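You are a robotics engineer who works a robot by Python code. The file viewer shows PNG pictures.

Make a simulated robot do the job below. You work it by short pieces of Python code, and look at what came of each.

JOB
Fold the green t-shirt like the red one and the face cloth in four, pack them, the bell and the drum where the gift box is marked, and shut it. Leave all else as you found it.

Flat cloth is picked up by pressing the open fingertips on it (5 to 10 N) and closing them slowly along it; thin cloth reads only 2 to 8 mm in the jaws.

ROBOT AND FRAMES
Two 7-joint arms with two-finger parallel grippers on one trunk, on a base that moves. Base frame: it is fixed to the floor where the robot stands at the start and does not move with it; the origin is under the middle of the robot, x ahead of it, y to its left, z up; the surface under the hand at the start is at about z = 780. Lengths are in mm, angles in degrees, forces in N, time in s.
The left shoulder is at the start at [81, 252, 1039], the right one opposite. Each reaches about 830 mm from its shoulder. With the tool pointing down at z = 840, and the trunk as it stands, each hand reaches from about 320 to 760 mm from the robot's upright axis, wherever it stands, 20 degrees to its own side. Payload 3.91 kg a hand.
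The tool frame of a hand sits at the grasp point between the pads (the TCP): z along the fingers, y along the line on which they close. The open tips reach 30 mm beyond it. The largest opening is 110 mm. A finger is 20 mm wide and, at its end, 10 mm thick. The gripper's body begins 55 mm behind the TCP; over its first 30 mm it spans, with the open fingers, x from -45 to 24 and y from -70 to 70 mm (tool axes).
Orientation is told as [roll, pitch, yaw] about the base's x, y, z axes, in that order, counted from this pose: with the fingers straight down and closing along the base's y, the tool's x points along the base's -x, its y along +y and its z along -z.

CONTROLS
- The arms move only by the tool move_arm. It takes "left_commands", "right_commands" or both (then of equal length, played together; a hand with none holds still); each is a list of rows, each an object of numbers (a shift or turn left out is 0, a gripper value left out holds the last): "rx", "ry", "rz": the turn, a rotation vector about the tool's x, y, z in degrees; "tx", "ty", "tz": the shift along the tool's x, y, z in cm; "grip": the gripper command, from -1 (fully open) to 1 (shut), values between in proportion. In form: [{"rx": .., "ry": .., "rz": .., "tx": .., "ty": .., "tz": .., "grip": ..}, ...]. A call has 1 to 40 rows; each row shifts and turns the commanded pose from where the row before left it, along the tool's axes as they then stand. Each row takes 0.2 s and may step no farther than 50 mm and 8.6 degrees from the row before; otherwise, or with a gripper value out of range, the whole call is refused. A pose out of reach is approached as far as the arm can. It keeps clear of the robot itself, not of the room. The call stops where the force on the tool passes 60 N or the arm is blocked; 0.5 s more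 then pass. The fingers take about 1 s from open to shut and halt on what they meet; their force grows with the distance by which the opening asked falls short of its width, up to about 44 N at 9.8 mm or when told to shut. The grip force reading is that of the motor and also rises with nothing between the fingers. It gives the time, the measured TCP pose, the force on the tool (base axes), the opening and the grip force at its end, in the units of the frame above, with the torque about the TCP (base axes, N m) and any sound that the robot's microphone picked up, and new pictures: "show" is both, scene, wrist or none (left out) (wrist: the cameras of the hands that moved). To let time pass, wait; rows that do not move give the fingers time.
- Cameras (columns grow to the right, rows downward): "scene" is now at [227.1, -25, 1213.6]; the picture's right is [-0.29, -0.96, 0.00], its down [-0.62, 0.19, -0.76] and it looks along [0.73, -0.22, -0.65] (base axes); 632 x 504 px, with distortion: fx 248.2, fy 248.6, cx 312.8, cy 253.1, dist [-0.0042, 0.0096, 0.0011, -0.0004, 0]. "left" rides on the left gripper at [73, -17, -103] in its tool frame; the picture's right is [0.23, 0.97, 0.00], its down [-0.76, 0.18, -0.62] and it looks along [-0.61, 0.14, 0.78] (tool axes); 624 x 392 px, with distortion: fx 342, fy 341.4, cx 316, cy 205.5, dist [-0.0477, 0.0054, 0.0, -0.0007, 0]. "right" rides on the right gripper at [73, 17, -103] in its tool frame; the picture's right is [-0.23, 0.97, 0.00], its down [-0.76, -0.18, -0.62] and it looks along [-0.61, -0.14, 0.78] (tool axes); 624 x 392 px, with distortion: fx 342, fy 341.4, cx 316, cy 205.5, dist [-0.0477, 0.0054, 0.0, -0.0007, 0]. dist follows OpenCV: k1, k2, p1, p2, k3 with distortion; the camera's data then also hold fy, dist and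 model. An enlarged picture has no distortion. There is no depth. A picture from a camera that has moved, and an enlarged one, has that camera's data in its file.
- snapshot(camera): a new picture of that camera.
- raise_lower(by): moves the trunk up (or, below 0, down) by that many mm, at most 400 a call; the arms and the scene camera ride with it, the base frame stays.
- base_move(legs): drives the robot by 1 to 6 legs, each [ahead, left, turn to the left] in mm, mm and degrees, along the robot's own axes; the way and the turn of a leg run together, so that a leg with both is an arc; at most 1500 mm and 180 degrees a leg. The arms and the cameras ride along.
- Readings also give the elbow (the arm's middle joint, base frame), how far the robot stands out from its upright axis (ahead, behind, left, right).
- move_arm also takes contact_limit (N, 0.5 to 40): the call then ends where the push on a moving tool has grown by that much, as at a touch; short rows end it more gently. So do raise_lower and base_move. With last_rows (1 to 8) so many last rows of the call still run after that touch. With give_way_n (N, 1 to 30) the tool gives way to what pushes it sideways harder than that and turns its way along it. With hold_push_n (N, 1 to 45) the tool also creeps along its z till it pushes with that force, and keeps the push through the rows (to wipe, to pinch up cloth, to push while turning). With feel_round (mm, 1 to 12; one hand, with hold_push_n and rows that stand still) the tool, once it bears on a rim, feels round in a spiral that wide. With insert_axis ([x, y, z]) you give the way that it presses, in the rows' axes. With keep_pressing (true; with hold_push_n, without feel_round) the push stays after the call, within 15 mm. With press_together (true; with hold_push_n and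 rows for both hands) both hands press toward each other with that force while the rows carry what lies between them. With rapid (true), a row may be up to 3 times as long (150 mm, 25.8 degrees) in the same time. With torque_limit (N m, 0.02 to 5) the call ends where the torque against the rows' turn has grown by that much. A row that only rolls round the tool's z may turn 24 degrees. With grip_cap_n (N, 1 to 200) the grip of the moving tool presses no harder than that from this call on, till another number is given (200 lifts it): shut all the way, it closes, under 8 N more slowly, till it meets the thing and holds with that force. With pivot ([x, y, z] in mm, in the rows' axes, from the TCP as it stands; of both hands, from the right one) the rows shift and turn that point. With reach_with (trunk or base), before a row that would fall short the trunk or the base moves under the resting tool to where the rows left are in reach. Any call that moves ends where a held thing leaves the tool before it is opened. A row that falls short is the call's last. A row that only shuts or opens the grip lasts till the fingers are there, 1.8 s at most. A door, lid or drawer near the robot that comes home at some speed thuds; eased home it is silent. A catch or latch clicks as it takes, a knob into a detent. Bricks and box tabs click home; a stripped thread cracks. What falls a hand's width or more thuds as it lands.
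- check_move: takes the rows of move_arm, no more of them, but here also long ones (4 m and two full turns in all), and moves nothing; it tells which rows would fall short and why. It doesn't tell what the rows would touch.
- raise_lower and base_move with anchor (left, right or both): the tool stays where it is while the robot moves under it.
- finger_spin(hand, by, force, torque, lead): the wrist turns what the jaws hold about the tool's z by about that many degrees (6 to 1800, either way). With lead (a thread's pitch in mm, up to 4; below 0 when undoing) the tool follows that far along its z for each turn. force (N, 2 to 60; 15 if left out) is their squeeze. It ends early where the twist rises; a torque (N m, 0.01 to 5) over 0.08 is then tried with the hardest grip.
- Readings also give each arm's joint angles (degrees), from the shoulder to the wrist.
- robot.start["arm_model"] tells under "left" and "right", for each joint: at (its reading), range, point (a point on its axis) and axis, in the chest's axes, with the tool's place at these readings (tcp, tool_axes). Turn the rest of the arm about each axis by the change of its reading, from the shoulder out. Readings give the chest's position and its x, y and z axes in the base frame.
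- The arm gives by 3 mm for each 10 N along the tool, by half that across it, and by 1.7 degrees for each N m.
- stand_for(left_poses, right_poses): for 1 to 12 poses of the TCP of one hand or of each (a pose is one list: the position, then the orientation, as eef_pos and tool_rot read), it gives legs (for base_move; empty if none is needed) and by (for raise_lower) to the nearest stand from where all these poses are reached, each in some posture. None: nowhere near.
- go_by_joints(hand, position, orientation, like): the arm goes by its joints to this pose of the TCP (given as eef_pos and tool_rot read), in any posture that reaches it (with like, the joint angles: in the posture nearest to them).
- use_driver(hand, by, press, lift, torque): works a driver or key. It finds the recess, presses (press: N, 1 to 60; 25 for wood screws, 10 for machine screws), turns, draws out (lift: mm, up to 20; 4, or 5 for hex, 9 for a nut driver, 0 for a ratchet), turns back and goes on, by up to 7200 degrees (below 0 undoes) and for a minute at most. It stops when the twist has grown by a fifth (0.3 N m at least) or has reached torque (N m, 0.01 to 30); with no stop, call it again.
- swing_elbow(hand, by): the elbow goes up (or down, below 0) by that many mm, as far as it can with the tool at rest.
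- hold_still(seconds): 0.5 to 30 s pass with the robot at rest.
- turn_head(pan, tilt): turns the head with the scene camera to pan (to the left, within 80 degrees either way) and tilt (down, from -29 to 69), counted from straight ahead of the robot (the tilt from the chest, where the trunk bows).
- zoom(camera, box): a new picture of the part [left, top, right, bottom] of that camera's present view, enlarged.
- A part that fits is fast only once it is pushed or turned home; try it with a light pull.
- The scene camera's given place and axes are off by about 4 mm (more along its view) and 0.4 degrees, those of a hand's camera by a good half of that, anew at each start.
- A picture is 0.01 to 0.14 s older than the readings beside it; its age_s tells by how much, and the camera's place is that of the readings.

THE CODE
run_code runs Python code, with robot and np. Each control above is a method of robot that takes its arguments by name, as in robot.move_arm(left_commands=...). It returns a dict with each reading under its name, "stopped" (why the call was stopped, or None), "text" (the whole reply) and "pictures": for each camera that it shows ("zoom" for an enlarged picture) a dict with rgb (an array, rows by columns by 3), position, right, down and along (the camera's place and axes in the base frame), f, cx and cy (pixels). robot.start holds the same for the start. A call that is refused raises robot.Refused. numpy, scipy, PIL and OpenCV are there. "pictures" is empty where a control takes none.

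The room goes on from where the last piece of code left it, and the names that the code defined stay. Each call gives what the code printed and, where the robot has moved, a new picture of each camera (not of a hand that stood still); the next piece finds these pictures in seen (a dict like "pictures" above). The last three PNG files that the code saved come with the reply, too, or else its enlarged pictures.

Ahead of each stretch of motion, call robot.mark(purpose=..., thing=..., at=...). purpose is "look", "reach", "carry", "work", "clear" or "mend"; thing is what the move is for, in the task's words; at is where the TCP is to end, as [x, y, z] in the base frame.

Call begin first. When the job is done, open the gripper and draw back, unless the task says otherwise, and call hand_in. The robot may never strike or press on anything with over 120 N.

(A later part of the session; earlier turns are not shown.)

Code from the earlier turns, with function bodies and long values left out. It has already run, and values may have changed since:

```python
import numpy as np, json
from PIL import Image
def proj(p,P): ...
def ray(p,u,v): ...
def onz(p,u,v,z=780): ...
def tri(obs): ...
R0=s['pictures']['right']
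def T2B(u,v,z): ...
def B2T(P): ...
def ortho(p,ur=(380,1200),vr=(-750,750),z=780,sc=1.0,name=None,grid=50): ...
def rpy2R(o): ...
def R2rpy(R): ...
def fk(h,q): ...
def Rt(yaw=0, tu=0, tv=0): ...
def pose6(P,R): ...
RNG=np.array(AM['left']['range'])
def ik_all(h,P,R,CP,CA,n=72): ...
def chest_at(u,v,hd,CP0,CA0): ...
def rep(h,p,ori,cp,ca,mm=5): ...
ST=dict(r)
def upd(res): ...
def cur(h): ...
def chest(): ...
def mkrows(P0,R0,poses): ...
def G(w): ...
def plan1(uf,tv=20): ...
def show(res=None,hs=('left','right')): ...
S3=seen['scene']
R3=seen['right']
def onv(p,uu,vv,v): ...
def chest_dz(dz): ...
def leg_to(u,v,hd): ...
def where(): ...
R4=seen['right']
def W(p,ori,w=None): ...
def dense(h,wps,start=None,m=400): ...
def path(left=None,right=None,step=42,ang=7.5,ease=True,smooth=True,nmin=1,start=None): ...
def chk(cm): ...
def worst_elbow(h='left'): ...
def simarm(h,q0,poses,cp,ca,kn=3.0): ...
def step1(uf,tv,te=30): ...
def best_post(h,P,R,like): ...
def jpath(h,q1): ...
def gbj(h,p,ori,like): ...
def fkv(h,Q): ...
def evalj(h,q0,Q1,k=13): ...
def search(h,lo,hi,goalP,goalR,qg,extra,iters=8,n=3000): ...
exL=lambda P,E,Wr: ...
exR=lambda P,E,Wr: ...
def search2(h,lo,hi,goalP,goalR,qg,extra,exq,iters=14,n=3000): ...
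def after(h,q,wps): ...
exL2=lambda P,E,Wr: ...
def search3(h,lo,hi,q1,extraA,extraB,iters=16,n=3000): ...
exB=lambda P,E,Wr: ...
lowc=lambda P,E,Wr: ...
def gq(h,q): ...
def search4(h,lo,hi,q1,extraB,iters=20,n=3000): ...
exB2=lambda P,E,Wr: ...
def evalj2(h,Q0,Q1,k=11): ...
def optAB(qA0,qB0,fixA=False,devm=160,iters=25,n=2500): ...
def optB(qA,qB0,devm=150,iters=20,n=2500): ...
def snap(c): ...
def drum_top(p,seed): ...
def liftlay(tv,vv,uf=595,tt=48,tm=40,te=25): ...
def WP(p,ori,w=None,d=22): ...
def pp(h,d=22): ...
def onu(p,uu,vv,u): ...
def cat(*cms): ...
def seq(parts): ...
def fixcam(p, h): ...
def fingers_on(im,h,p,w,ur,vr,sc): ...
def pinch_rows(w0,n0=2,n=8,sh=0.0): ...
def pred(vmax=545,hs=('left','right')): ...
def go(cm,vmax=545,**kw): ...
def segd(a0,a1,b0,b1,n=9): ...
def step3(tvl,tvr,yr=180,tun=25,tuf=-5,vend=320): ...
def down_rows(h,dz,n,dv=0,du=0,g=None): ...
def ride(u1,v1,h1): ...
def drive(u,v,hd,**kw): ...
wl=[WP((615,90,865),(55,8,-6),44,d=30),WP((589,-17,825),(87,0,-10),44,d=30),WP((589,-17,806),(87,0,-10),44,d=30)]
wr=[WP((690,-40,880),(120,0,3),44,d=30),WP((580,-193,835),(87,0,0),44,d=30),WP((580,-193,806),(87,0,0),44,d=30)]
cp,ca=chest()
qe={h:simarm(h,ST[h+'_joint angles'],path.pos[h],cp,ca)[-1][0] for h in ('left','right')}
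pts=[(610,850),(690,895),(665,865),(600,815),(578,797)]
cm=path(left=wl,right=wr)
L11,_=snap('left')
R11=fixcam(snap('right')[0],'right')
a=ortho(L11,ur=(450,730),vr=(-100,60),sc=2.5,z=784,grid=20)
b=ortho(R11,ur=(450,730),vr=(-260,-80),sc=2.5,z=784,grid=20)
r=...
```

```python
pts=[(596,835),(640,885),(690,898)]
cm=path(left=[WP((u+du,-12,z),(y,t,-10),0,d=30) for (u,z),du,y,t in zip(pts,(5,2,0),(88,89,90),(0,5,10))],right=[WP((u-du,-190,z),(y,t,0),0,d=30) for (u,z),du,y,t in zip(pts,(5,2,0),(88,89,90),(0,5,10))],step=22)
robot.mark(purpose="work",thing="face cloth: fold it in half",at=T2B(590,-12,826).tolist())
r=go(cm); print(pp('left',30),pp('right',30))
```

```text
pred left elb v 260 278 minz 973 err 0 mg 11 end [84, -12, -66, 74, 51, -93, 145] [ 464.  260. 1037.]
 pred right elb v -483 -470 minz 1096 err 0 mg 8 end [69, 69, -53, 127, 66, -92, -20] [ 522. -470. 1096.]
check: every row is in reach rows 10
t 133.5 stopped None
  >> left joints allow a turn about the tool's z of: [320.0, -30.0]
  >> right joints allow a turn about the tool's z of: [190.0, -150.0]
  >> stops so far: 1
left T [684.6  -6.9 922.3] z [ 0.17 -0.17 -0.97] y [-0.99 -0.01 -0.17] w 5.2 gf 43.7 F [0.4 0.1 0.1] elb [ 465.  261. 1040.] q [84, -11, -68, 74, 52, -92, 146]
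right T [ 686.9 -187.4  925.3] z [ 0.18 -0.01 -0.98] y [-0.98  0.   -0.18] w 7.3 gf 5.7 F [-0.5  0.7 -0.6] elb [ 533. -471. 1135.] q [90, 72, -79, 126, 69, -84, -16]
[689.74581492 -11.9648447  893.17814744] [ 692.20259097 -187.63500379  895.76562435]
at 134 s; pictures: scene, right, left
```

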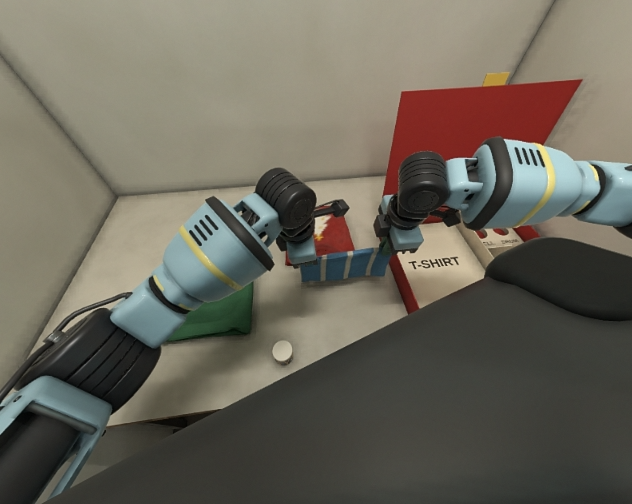

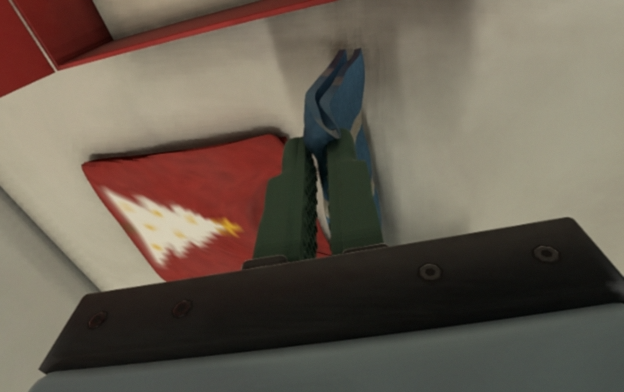

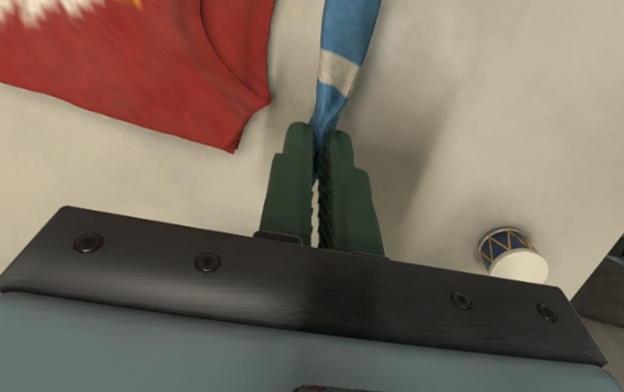

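```python
pts=[(678,876),(642,850),(603,814),(586,795)]
cm=path(left=[WP((u,-12,z+1),(90,12,-10),0,d=30) for (u,z) in pts],right=[WP((u,-190,z),(90,10,0),0,d=30) for (u,z) in pts],step=16)
r=go(cm); print(pp('left',30),pp('right',30))
robot.mark(purpose="clear",thing="face cloth",at=T2B(570,-10,870).tolist())
cm=seq([dict(left=[WP((586,-12,797),(90,12,-10),20,d=30)],right=[WP((586,-190,796),(90,10,0),22,d=30)],nmin=3,ease=False),
        dict(left=[WP((566,-12,797),(90,8,-10),20,d=30),WP((568,-8,850),(90,5,-10),20,d=30)],right=[WP((566,-190,796),(90,3,0),22,d=30),WP((580,-188,850),(90,3,0),22,d=30)],step=14,smooth=False)])
r=go(cm)
L11,_=snap('left'); R11=fixcam(snap('right')[0],'right')
a=ortho(L11,ur=(520,730),vr=(-120,40),sc=2.5,z=786,grid=20); b=ortho(R11,ur=(520,730),vr=(-240,-40),sc=2.5,z=786,grid=20)
Image.fromarray(np.hstack([a,b])).save('o1.png')
```

```text
pred left elb v 264 282 minz 930 err 0 mg 12 end [61, -4, -70, 95, 32, -95, 151] [384. 280. 930.]
 pred right elb v -487 -471 minz 1068 err 0 mg 6 end [49, 71, -61, 138, 44, -81, -6] [ 484. -487. 1068.]
check: every row is in reach rows 11
t 136.9 stopped None
  >> left joints allow a turn about the tool's z of: [340.0, -30.0]
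  >> right joints allow a turn about the tool's z of: [180.0, -180.0]
  >> stops so far: 1
left T [576.8  -7.2 824.5] z [ 0.21 -0.18 -0.96] y [-0.98 -0.02 -0.21] w 5.2 gf 43.6 F [ 0.6 -0.9  0.3] elb [414. 305. 962.] q [70, -1, -80, 95, 41, -88, 159]
right T [ 578.3 -191.   823.5] z [ 0.17  0.   -0.99] y [-0.99  0.   -0.17] w 7.3 gf 5.2 F [-0.4  1.   0.5] elb [ 509. -481. 1107.] q [76, 73, -91, 138, 46, -75, 0]
[583.06126722 -12.47620348 795.64286575] [ 583.38945182 -190.95170786  793.92907608]
 pred left elb v 278 299 minz 930 err 0 mg 11 end [67, -5, -68, 98, 44, -104, 155] [409. 282. 955.]
 pred right elb v -487 -484 minz 1087 err 0 mg 4 end [59, 73, -58, 140, 63, -88, -8] [ 497. -487. 1092.]
check: every row is in reach rows 10
t 139.4 stopped None
  >> left joints allow a turn about the tool's z of: [350.0, -30.0]
  >> right joints allow a turn about the tool's z of: [180.0, -170.0]
  >> stops so far: 1
left T [567.3  -3.4 878.8] z [ 0.09 -0.17 -0.98] y [-1.   -0.02 -0.09] w 20.1 gf 0.0 F [ 0.7 -0.1  0.2] elb [430. 299. 981.] q [74, -3, -74, 98, 50, -98, 160]
right T [ 578.7 -188.6  881. ] z [ 0.06 -0.   -1.  ] y [-1.   -0.01 -0.06] w 22.2 gf 0.0 F [-0.1  0.7 -0.9] elb [ 512. -485. 1126.] q [82, 75, -84, 140, 64, -81, -5]
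at 139 s; pictures: scene, right, left, o1.png
```

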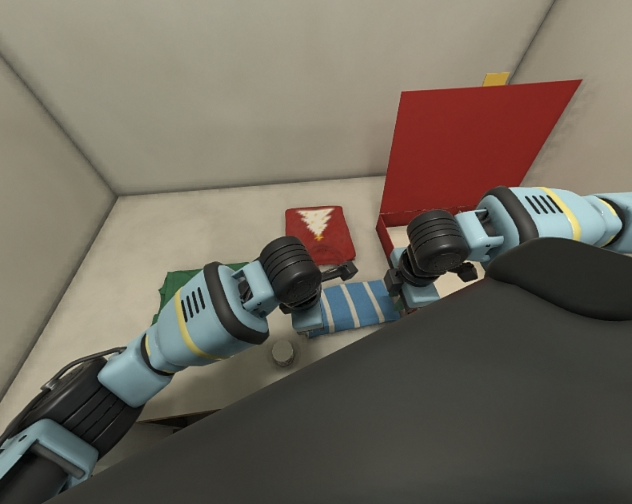

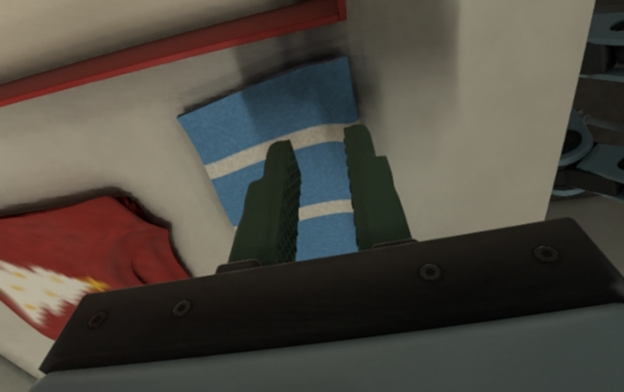

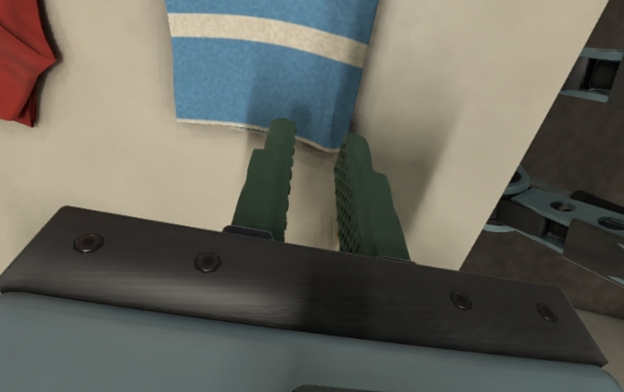

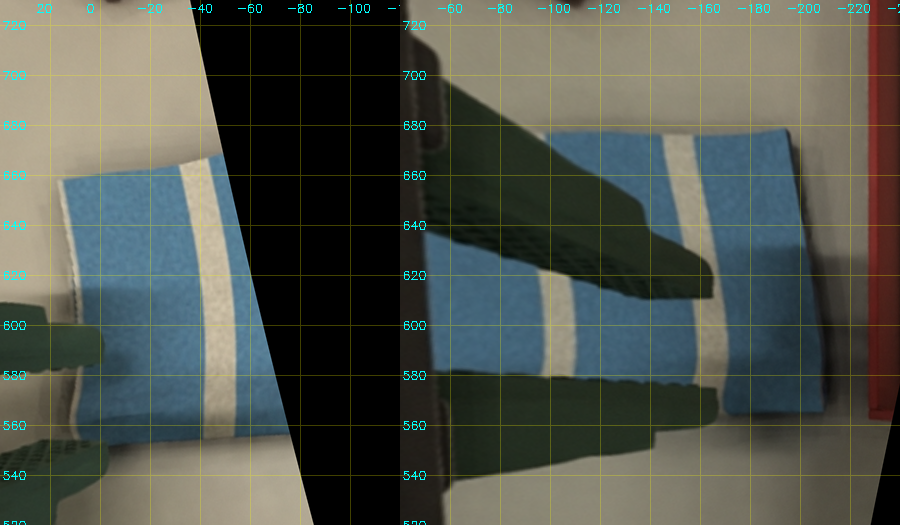

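```python
robot.mark(purpose="reach",thing="face cloth: middle of the strip",at=T2B(616,-95,815).tolist())
cm=path(left=[WP((590,110,865),(45,12,-4),40,d=30),WP((595,190,860),(10,18,0),40,d=30)],right=[WP((603,-130,850),(140,0,0),46,d=30),WP((616,-95,815),(184,0,0),46,d=30)])
r=go(cm); print(pp('left',30),pp('right',30))
R11=fixcam(snap('right')[0],'right')
ortho(R11,ur=(520,730),vr=(-240,50),sc=2.5,z=786,grid=20,name='o1.png');
```

```text
pred left elb v 305 457 minz 980 err 0 mg 15 end [80, 26, -76, 117, 47, -94, 74] [ 381.  457. 1021.]
 pred right elb v -483 -399 minz 1042 err 0 mg 4 end [72, 53, -71, 124, 63, -91, -99] [ 564. -399. 1042.]
check: every row is in reach rows 14
t 142.6 stopped None
  >> left joints allow a turn about the tool's z of: [280.0, -130.0]
  >> right joints allow a turn about the tool's z of: [280.0, -80.0]
  >> stops so far: 1
left T [588.9 189.8 889.4] z [ 0.3  -0.   -0.95] y [-0.16  0.99 -0.05] w 40.2 gf 0.0 F [-0.2 -0.4 -0.3] elb [ 398.  471. 1070.] q [90, 27, -87, 116, 53, -86, 80]
right T [615.2 -95.2 845. ] z [-0.01  0.   -1.  ] y [ 0.07 -1.   -0.01] w 46.2 gf 0.1 F [ 0.3  0.1 -1. ] elb [ 590. -397. 1097.] q [90, 54, -93, 124, 68, -80, -94]
[598.01127748 189.70088207 860.81742672] [615.07809947 -95.06787813 815.00082246]
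at 143 s; pictures: scene, right, left, o1.png
```

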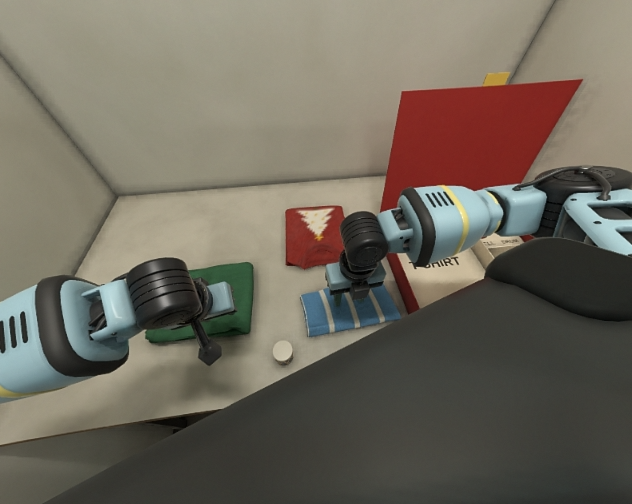

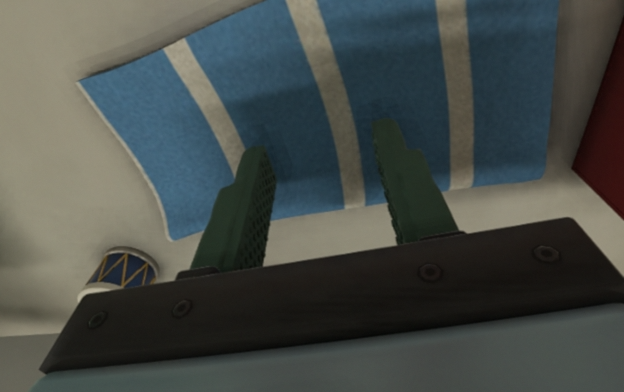

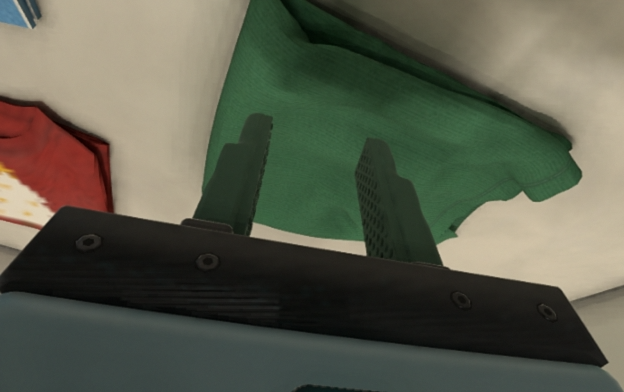

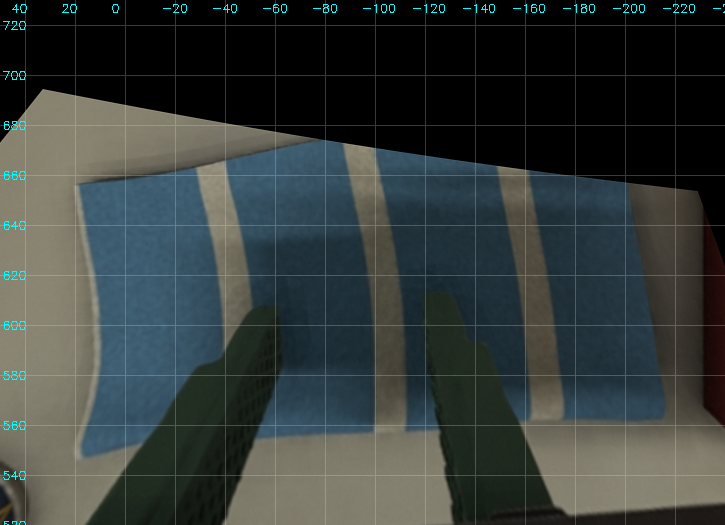

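```python
robot.mark(purpose="work",thing="face cloth: fold it in four",at=T2B(616,-98,816).tolist())
r=robot.move_arm(right_commands=down_rows('right',21,3,-3,1)+pinch_rows(46,4,8),hold_push_n=7); show(r,('right',)); print(pp('right',30))
z=robot.zoom(camera='right',box=[200,0,470,230])['pictures']['zoom']; Image.fromarray(z['rgb']).save('z1.png')
```

```text
t 147.8 stopped None
  >> left_mean force: [0.03, 0.02, 0.07]
  >> right_mean force: [-0.08, -0.09, 6.74]
  >> right joints allow a turn about the tool's z of: [290.0, -80.0]
  >> stops so far: 1
right T [617.8 -97.8 816.4] z [ 0.  0. -1.] y [ 0.07 -1.    0.  ] w 8.7 gf 36.5 F [ 1.2 -1.1  8.2] elb [ 588. -395. 1085.] q [87, 54, -94, 122, 64, -78, -94]
[617.86996848 -97.8301654  786.40004569]
at 148 s; pictures: scene, right, z1.png
```

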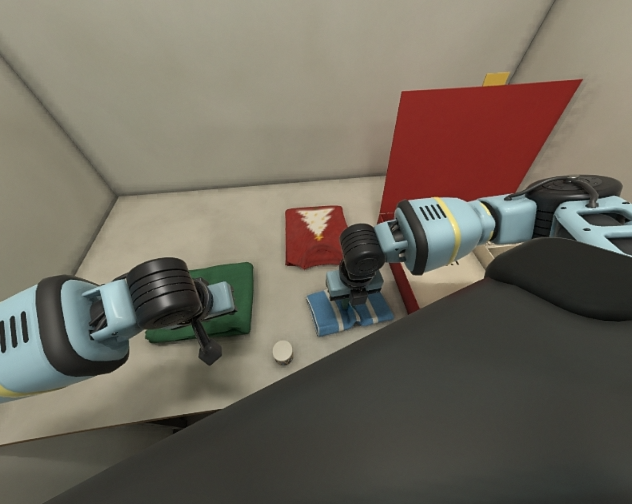

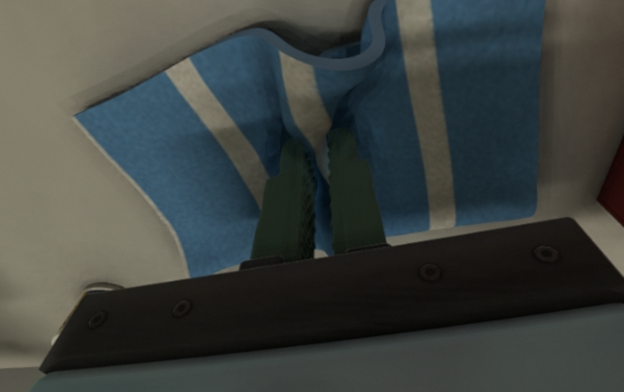

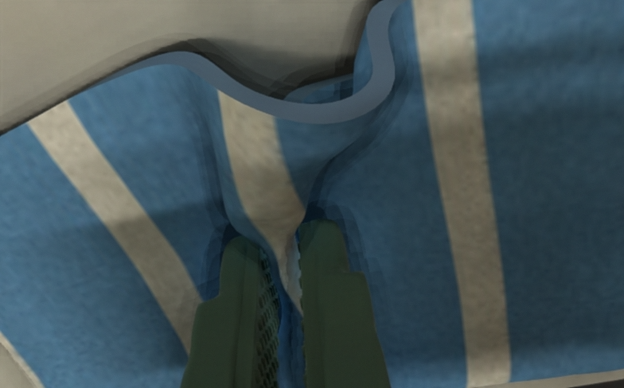

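```python
cm=path(right=[WP((618,-92,840),(183,0,2),0,d=30),WP((618,-62,885),(181,0,8),0,d=30),WP((618,-35,900),(180,0,12),0,d=30)],step=20)
r=go(cm); print(pp('right',30))
z=robot.zoom(camera='scene',box=[280,240,420,352])['pictures']['zoom']; Image.fromarray(z['rgb']).save('z1.png')
z=robot.zoom(camera='left',box=[0,0,200,130])['pictures']['zoom']; Image.fromarray(z['rgb']).save('z2.png')
```

```text
pred right elb v -406 -385 minz 1072 err 0 mg 16 end [81, 51, -68, 128, 74, -88, -90] [ 588. -385. 1072.]
check: every row is in reach rows 9
t 150.0 stopped None
  >> right joints allow a turn about the tool's z of: [260.0, -80.0]
  >> stops so far: 1
left T [589.  189.4 889.4] z [ 0.3  -0.   -0.95] y [-0.16  0.99 -0.05] w 40.2 gf 0.0 F [-0.1  0.7  0.8] elb [ 398.  471. 1070.] q [90, 27, -87, 116, 53, -86, 80]
right T [615.4 -38.6 926.9] z [-0.    0.21 -0.98] y [ 0.   -0.98 -0.21] w 7.9 gf 32.9 F [-0.2 -0.9 -1.2] elb [ 602. -388. 1115.] q [94, 53, -83, 128, 77, -78, -88]
[615.39710037 -32.22580651 897.58863277]
at 152 s; pictures: scene, right, z1.png, z2.png
```

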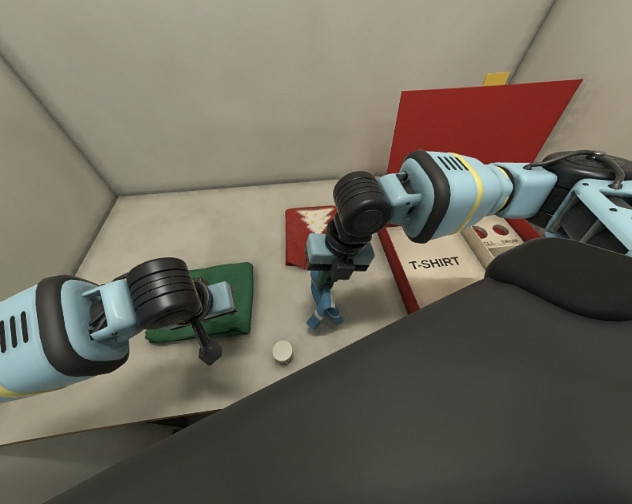

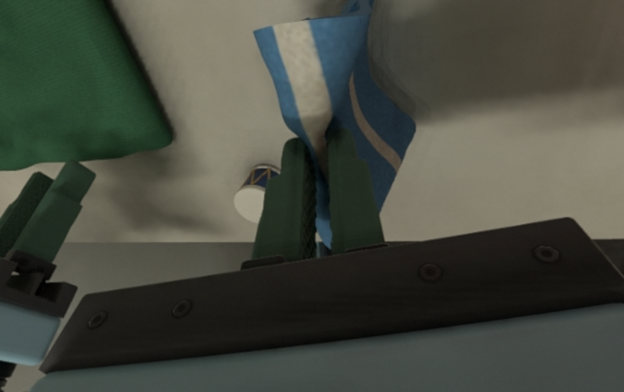

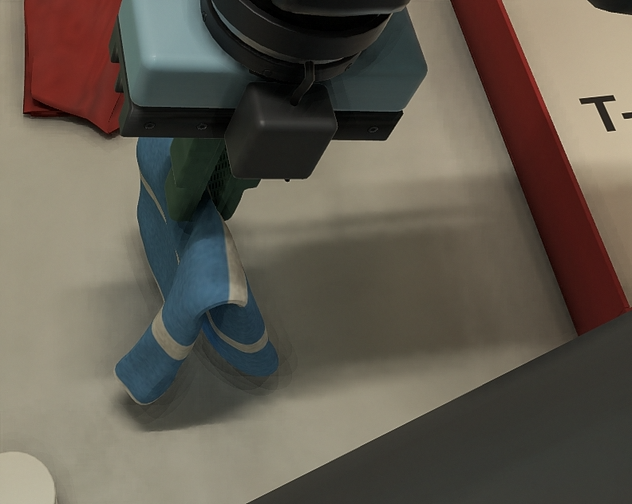

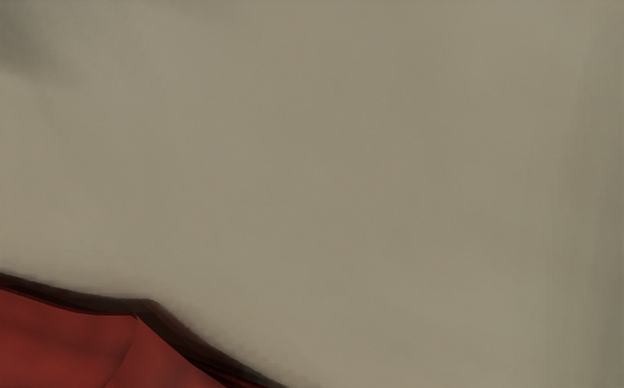

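```python
z=robot.zoom(camera='scene',box=[295,270,365,340])['pictures']['zoom']; Image.fromarray(z['rgb']).save('z1.png')
z2=robot.zoom(camera='right',box=[220,0,500,260])['pictures']['zoom']; Image.fromarray(z2['rgb']).save('z2.png')
S7=seen['scene']; R12=fixcam(seen['right'],'right')
print(B2T(S7['position']),B2T(R12['position']))
X,e=tri([(S7,341.5,321.5),(R12,416,125)]); print(B2T(X),e)
```

```text
[ 354.77611111   24.46550606 1349.8       ] [ 692.70142452  -76.02535113 1025.21188   ]
[574.53060213 -70.8565533  797.49390045] [array([0.7, 0. ]), array([-2.2, -0.2])]
at 152 s; pictures: z1.png, z2.png
```

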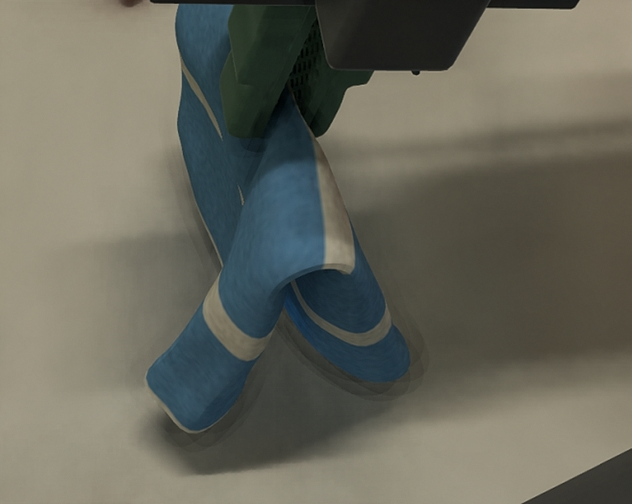

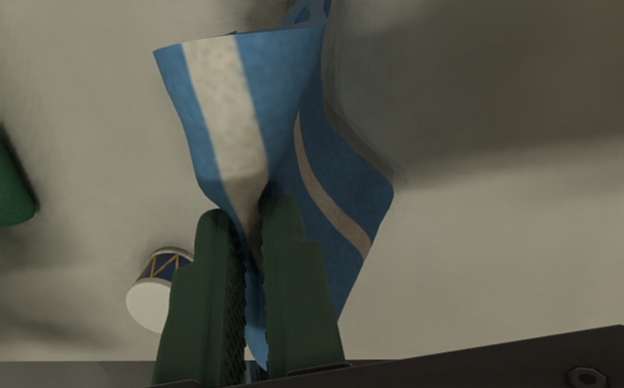

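```python
robot.mark(purpose="mend",thing="face cloth: let the pleat fall out",at=T2B(628,-35,935).tolist())
cm=path(right=[WP((615,-28,908),(180,-25,12),0,d=30)],ang=6)
r=go(cm); print(pp('right',30))
z=robot.zoom(camera='scene',box=[280,250,380,350])['pictures']['zoom']; Image.fromarray(z['rgb']).save('z1.png')
```

```text
pred right elb v -386 -360 minz 1072 err 0 mg 18 end [83, 46, -67, 109, 99, -92, -103] [ 601. -360. 1072.]
check: every row is in reach rows 6
t 153.8 stopped None
  >> right joints allow a turn about the tool's z of: [280.0, -70.0]
  >> stops so far: 1
left T [589.1 190.9 889.3] z [ 0.3  -0.   -0.95] y [-0.16  0.99 -0.05] w 40.2 gf 0.0 F [-0.7 -0.1  0.1] elb [ 397.  469. 1069.] q [90, 27, -87, 116, 53, -86, 80]
right T [629.5 -36.1 933.3] z [-0.42  0.2  -0.88] y [-0.05 -0.98 -0.2 ] w 7.5 gf 32.1 F [-0.5 -0.2 -0.3] elb [ 609. -365. 1109.] q [93, 49, -80, 108, 104, -84, -105]
[616.86427499 -29.99338407 906.7864364 ]
at 154 s; pictures: scene, right, z1.png
```

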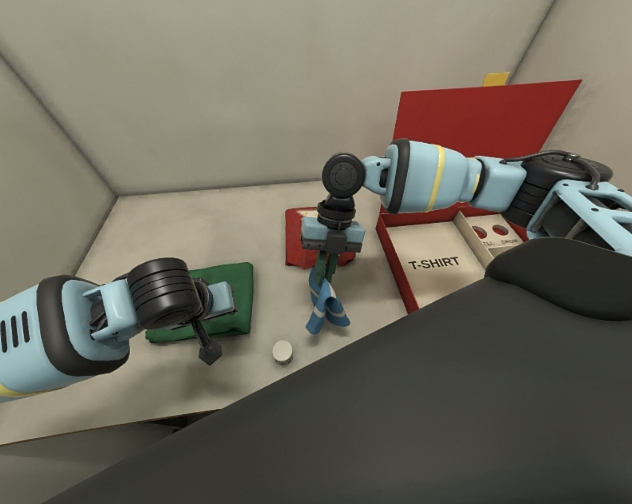

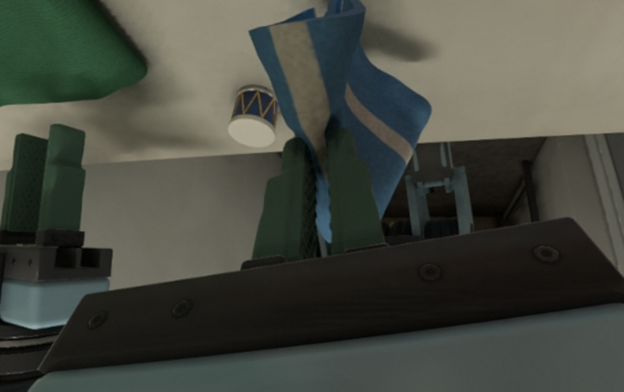

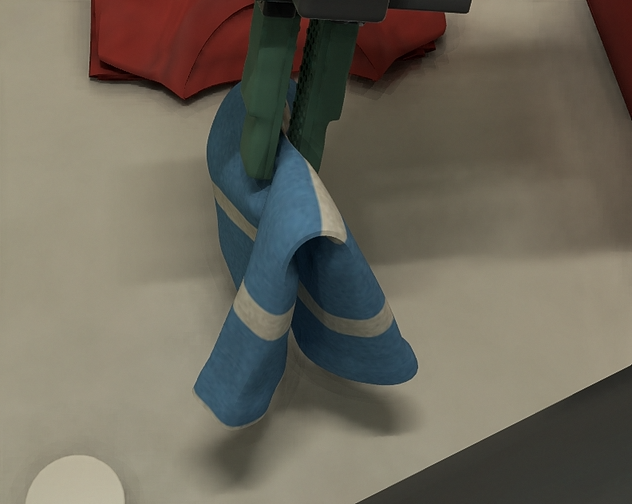

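```python
cm=path(left=[WP((640,100,900),(-45,12,-18),70,d=30),WP((680,-10,915),(-90,8,-35),70,d=30)],right=[WP((648,-75,915),(135,-6,22),0,d=30),WP((680,-120,918),(90,8,22),0,d=30)],step=30,ang=7)
r=go(cm); print(pp('left',30),pp('right',30))
z=robot.zoom(camera='scene',box=[310,220,420,320])['pictures']['zoom']; Image.fromarray(z['rgb']).save('z1.png')
```

```text
pred left elb v 347 467 minz 1042 err 0 mg 27 end [86, 4, -71, 83, 75, -69, -37] [ 453.  347. 1042.]
 pred right elb v -476 -371 minz 1083 err 0 mg 17 end [61, 69, -44, 127, 76, -74, -22] [ 511. -476. 1090.]
check: every row is in reach rows 16
t 158.3 stopped None
  >> left joints allow a turn about the tool's z of: [130.0, -210.0]
  >> right joints allow a turn about the tool's z of: [190.0, -150.0]
  >> stops so far: 1
left T [674.3   7.3 939.6] z [ 0.14 -0.57 -0.81] y [0.99 0.04 0.14] w 70.4 gf 0.1 F [ 0.4 -0.6 -0.2] elb [ 466.  365. 1085.] q [95, 6, -83, 84, 84, -60, -35]
right T [ 675.6 -130.1  945.9] z [ 0.14  0.37 -0.92] y [-0.99  0.03 -0.14] w 7.6 gf 31.5 F [-0.7 -0.1  0.2] elb [ 524. -481. 1146.] q [92, 75, -80, 128, 80, -63, -19]
[678.35009615  -9.76244382 915.26624763] [ 679.6894781  -118.95097037  918.3442398 ]
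at 159 s; pictures: scene, right, left, z1.png
```

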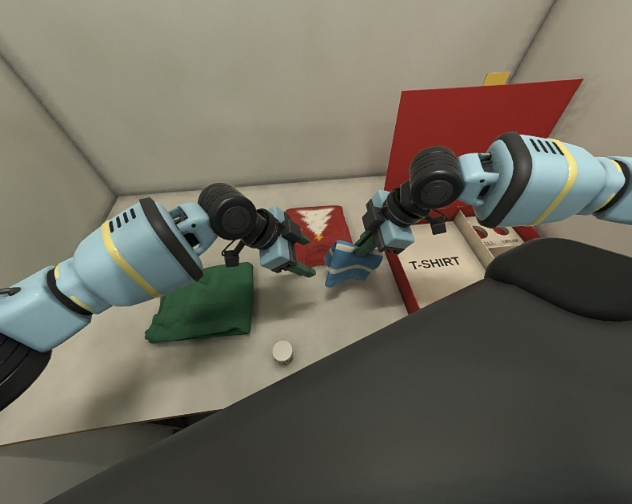

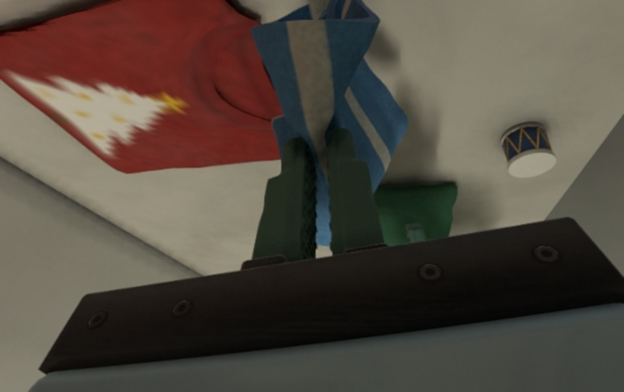

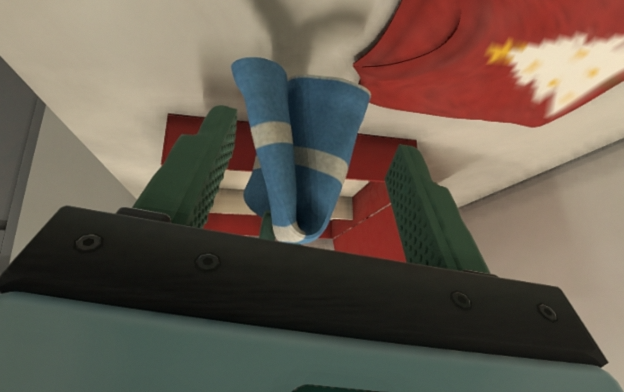

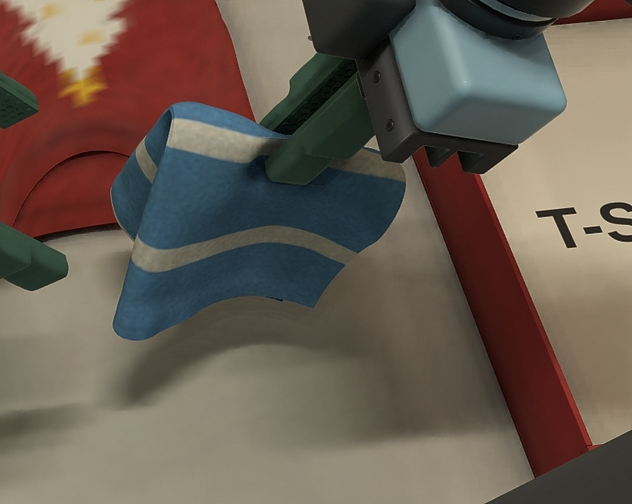

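```python
ZS=robot.zoom(camera='scene',box=[315,230,395,294])['pictures']['zoom']; Image.fromarray(ZS['rgb']).save('z1.png')
ZL=robot.zoom(camera='left',box=[160,40,480,250])['pictures']['zoom']; Image.fromarray(ZL['rgb']).save('z2.png')
ZR=fixcam(robot.zoom(camera='right',box=[170,0,500,230])['pictures']['zoom'],'right'); Image.fromarray(ZR['rgb']).save('z3.png')
```

```text
at 159 s; pictures: z1.png, z2.png, z3.png
```

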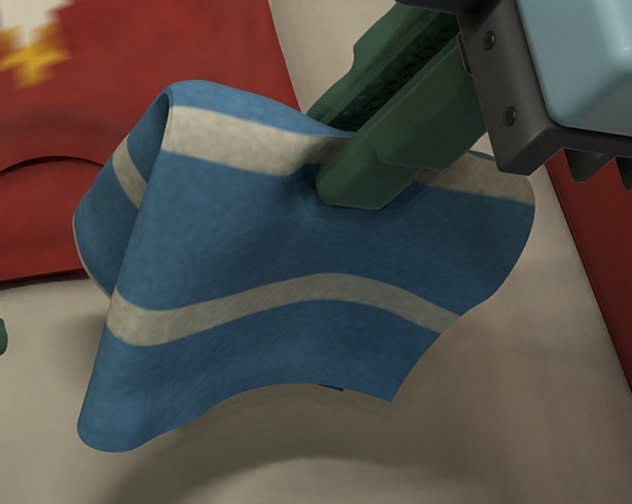

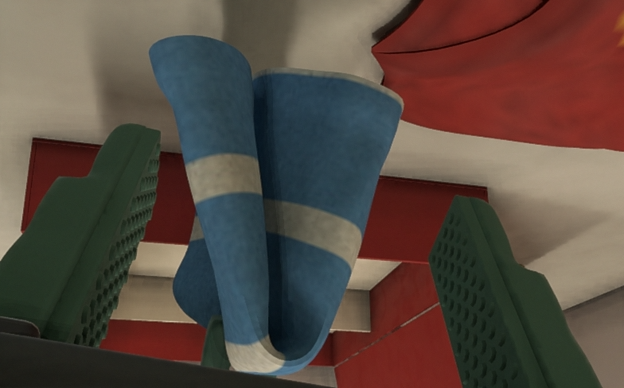

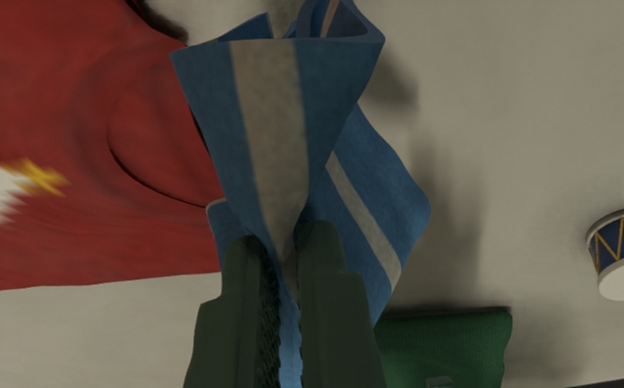

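```python
robot.mark(purpose="work",thing="face cloth: lay it down folded in four",at=T2B(572,-105,829).tolist())
Rs=[((680,-110,895),(90,10,8)),((664,-108,872),(90,12,5)),((630,-106,846),(90,14,3)),((594,-105,815),(90,15,3)),((578,-105,801),(90,15,3))]
Ls=[((665,50,905),(-70,10,-26)),((645,90,895),(-50,12,-18)),((625,125,885),(-30,14,-10)),((608,150,872),(-12,17,-4)),((602,160,862),(0,18,0))]
cm=path(left=[WP(p,o,44,d=30) for p,o in Ls],right=[WP(p,o,0,d=30) for p,o in Rs],step=24,ang=7)
r=go(cm); print(pp('right',30))
z=robot.zoom(camera='scene',box=[300,260,410,348])['pictures']['zoom']; Image.fromarray(z['rgb']).save('z1.png')
```

```text
pred left elb v 368 431 minz 1003 err 0 mg 17 end [77, 20, -73, 114, 44, -98, 63] [ 392.  425. 1003.]
 pred right elb v -475 -424 minz 1009 err 0 mg 5 end [55, 55, -67, 139, 35, -92, 3] [ 517. -425. 1009.]
check: every row is in reach rows 15
t 162.1 stopped None
  >> left joints allow a turn about the tool's z of: [280.0, -140.0]
  >> right joints allow a turn about the tool's z of: [240.0, -210.0]
  >> stops so far: 1
left T [592.5 157.3 889.4] z [ 0.3  -0.   -0.95] y [-0.    1.   -0.01] w 44.2 gf 0.0 F [-0.   0.5 -1.2] elb [ 420.  445. 1076.] q [93, 22, -90, 114, 54, -86, 74]
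right T [ 570.9 -108.9  830.6] z [ 0.25  0.05 -0.97] y [-0.97 -0.   -0.25] w 7.6 gf 32.0 F [ 0.9 -0.1  0.8] elb [ 564. -419. 1073.] q [80, 58, -95, 139, 39, -83, 14]
[ 578.48268446 -107.36748896  801.61912915]
at 162 s; pictures: scene, right, left, z1.png
```

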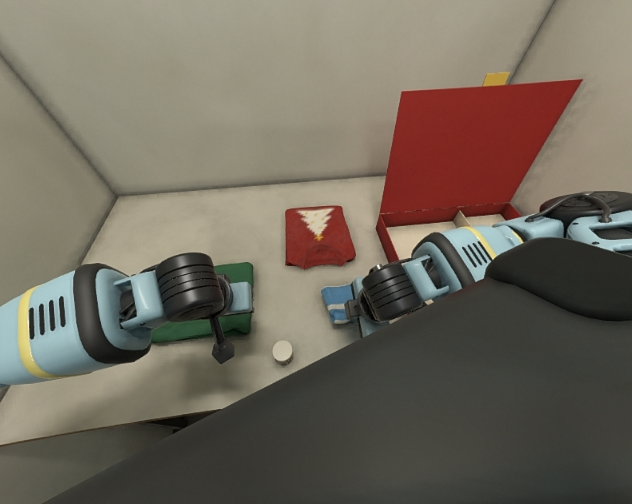

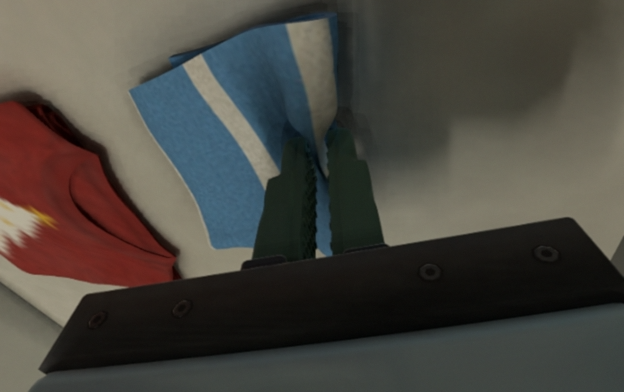

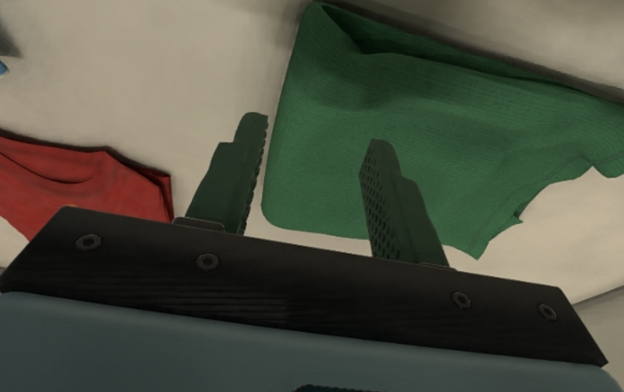

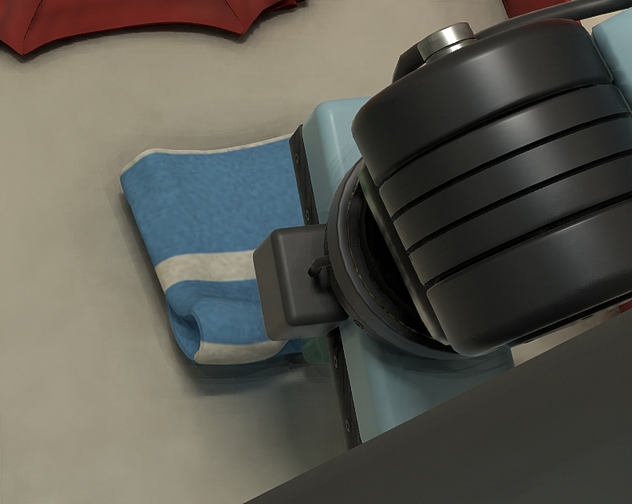

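```python
robot.mark(purpose="clear",thing="face cloth",at=T2B(570,-100,880).tolist())
cm=seq([dict(right=[WP((578,-107,804),(90,14,3),28,d=30)],nmin=3,ease=False),
        dict(right=[WP((564,-107,806),(90,8,3),28,d=30),WP((580,-100,870),(92,5,3),28,d=30)],step=16,smooth=False)])
r=go(cm)
R13=fixcam(snap('right')[0],'right'); ortho(R13,ur=(520,730),vr=(-200,0),sc=2.5,z=790,grid=20,name='o1.png');
L13=snap('left')[0]; ortho(L13,ur=(540,820),vr=(90,400),sc=2,z=798,grid=20,name='o2.png');
z=robot.zoom(camera='right',box=[150,0,450,260])['pictures']['zoom']; Image.fromarray(z['rgb']).save('z1.png')
```

```text
pred right elb v -426 -418 minz 1047 err 0 mg 5 end [70, 57, -65, 139, 62, -96, 1] [ 555. -418. 1054.]
check: every row is in reach rows 10
t 164.6 stopped None
  >> right joints allow a turn about the tool's z of: [170.0, -180.0]
  >> stops so far: 1
left T [592.6 157.2 889.4] z [ 0.3  -0.01 -0.95] y [-0.    1.   -0.01] w 44.2 gf 0.0 F [-0.6 -0.9 -0.7] elb [ 420.  445. 1076.] q [93, 22, -90, 113, 54, -86, 74]
right T [ 577.8 -100.9  899.4] z [ 0.09  0.06 -0.99] y [-1.   -0.03 -0.09] w 27.8 gf 0.0 F [0.4 0.8 0.2] elb [ 577. -420. 1111.] q [90, 59, -87, 139, 65, -86, 7]
at 165 s; pictures: scene, right, o1.png, o2.png, z1.png
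```

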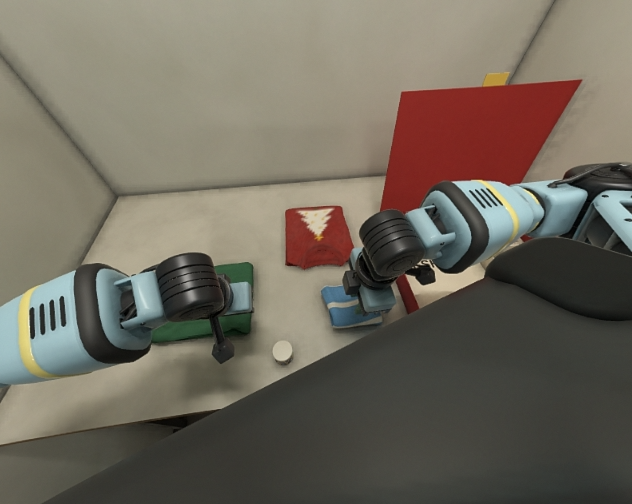

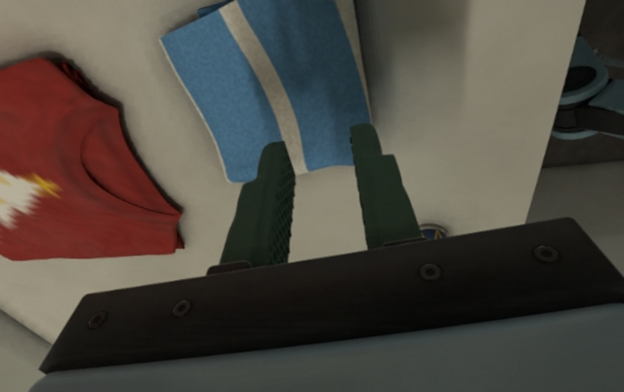

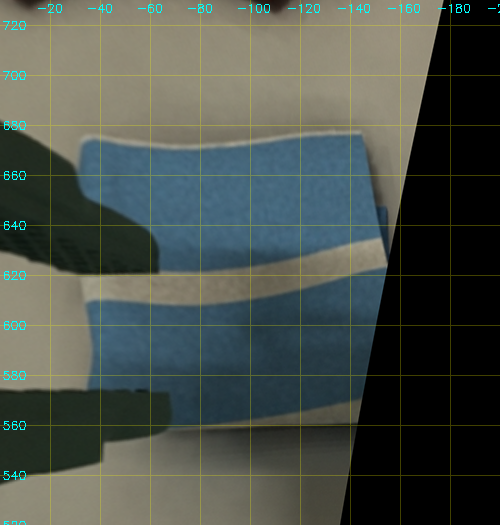

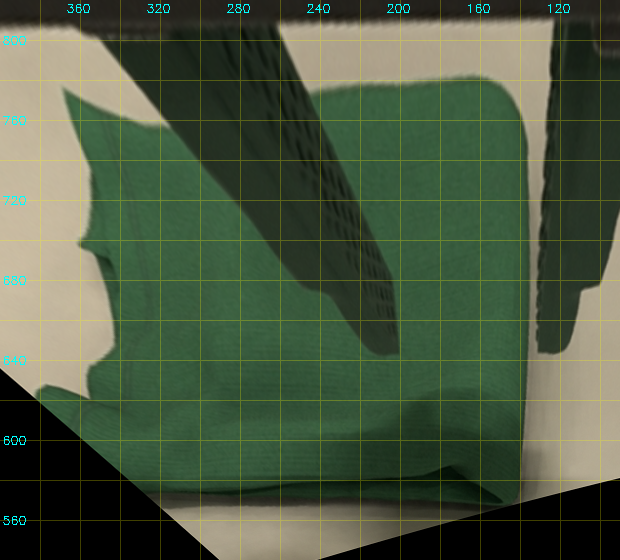

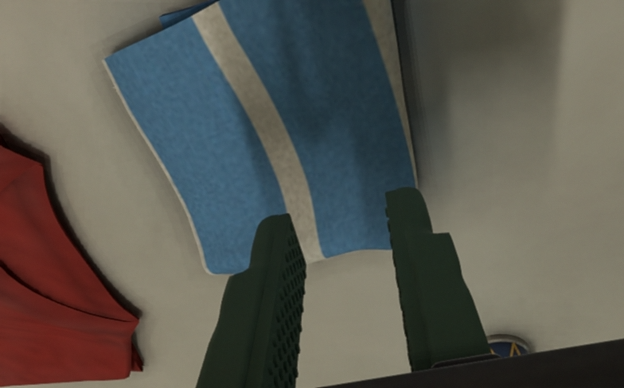

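```python
R3f=fixcam(R3,'right'); R4f=fixcam(R4,'right'); R0f=fixcam(R0,'right')
ims=[ortho(p,ur=(540,920),vr=(-700,-210),sc=1.3,z=850,grid=20) for p in (R3f,R4f)]
ims2=[ortho(p,ur=(540,920),vr=(-700,-210),sc=1.3,z=850,grid=20) for p in (S3,R0f)]
Image.fromarray(np.vstack([np.hstack(ims),np.hstack(ims2)])).save('o1.png')
ims=[ortho(p,ur=(540,920),vr=(-700,-210),sc=1.3,z=784,grid=20) for p in (R3f,R4f)]
ims2=[ortho(p,ur=(540,920),vr=(-700,-210),sc=1.3,z=784,grid=20) for p in (S3,R0f)]
Image.fromarray(np.vstack([np.hstack(ims),np.hstack(ims2)])).save('o2.png')
```

```text
at 165 s; pictures: o1.png, o2.png
```

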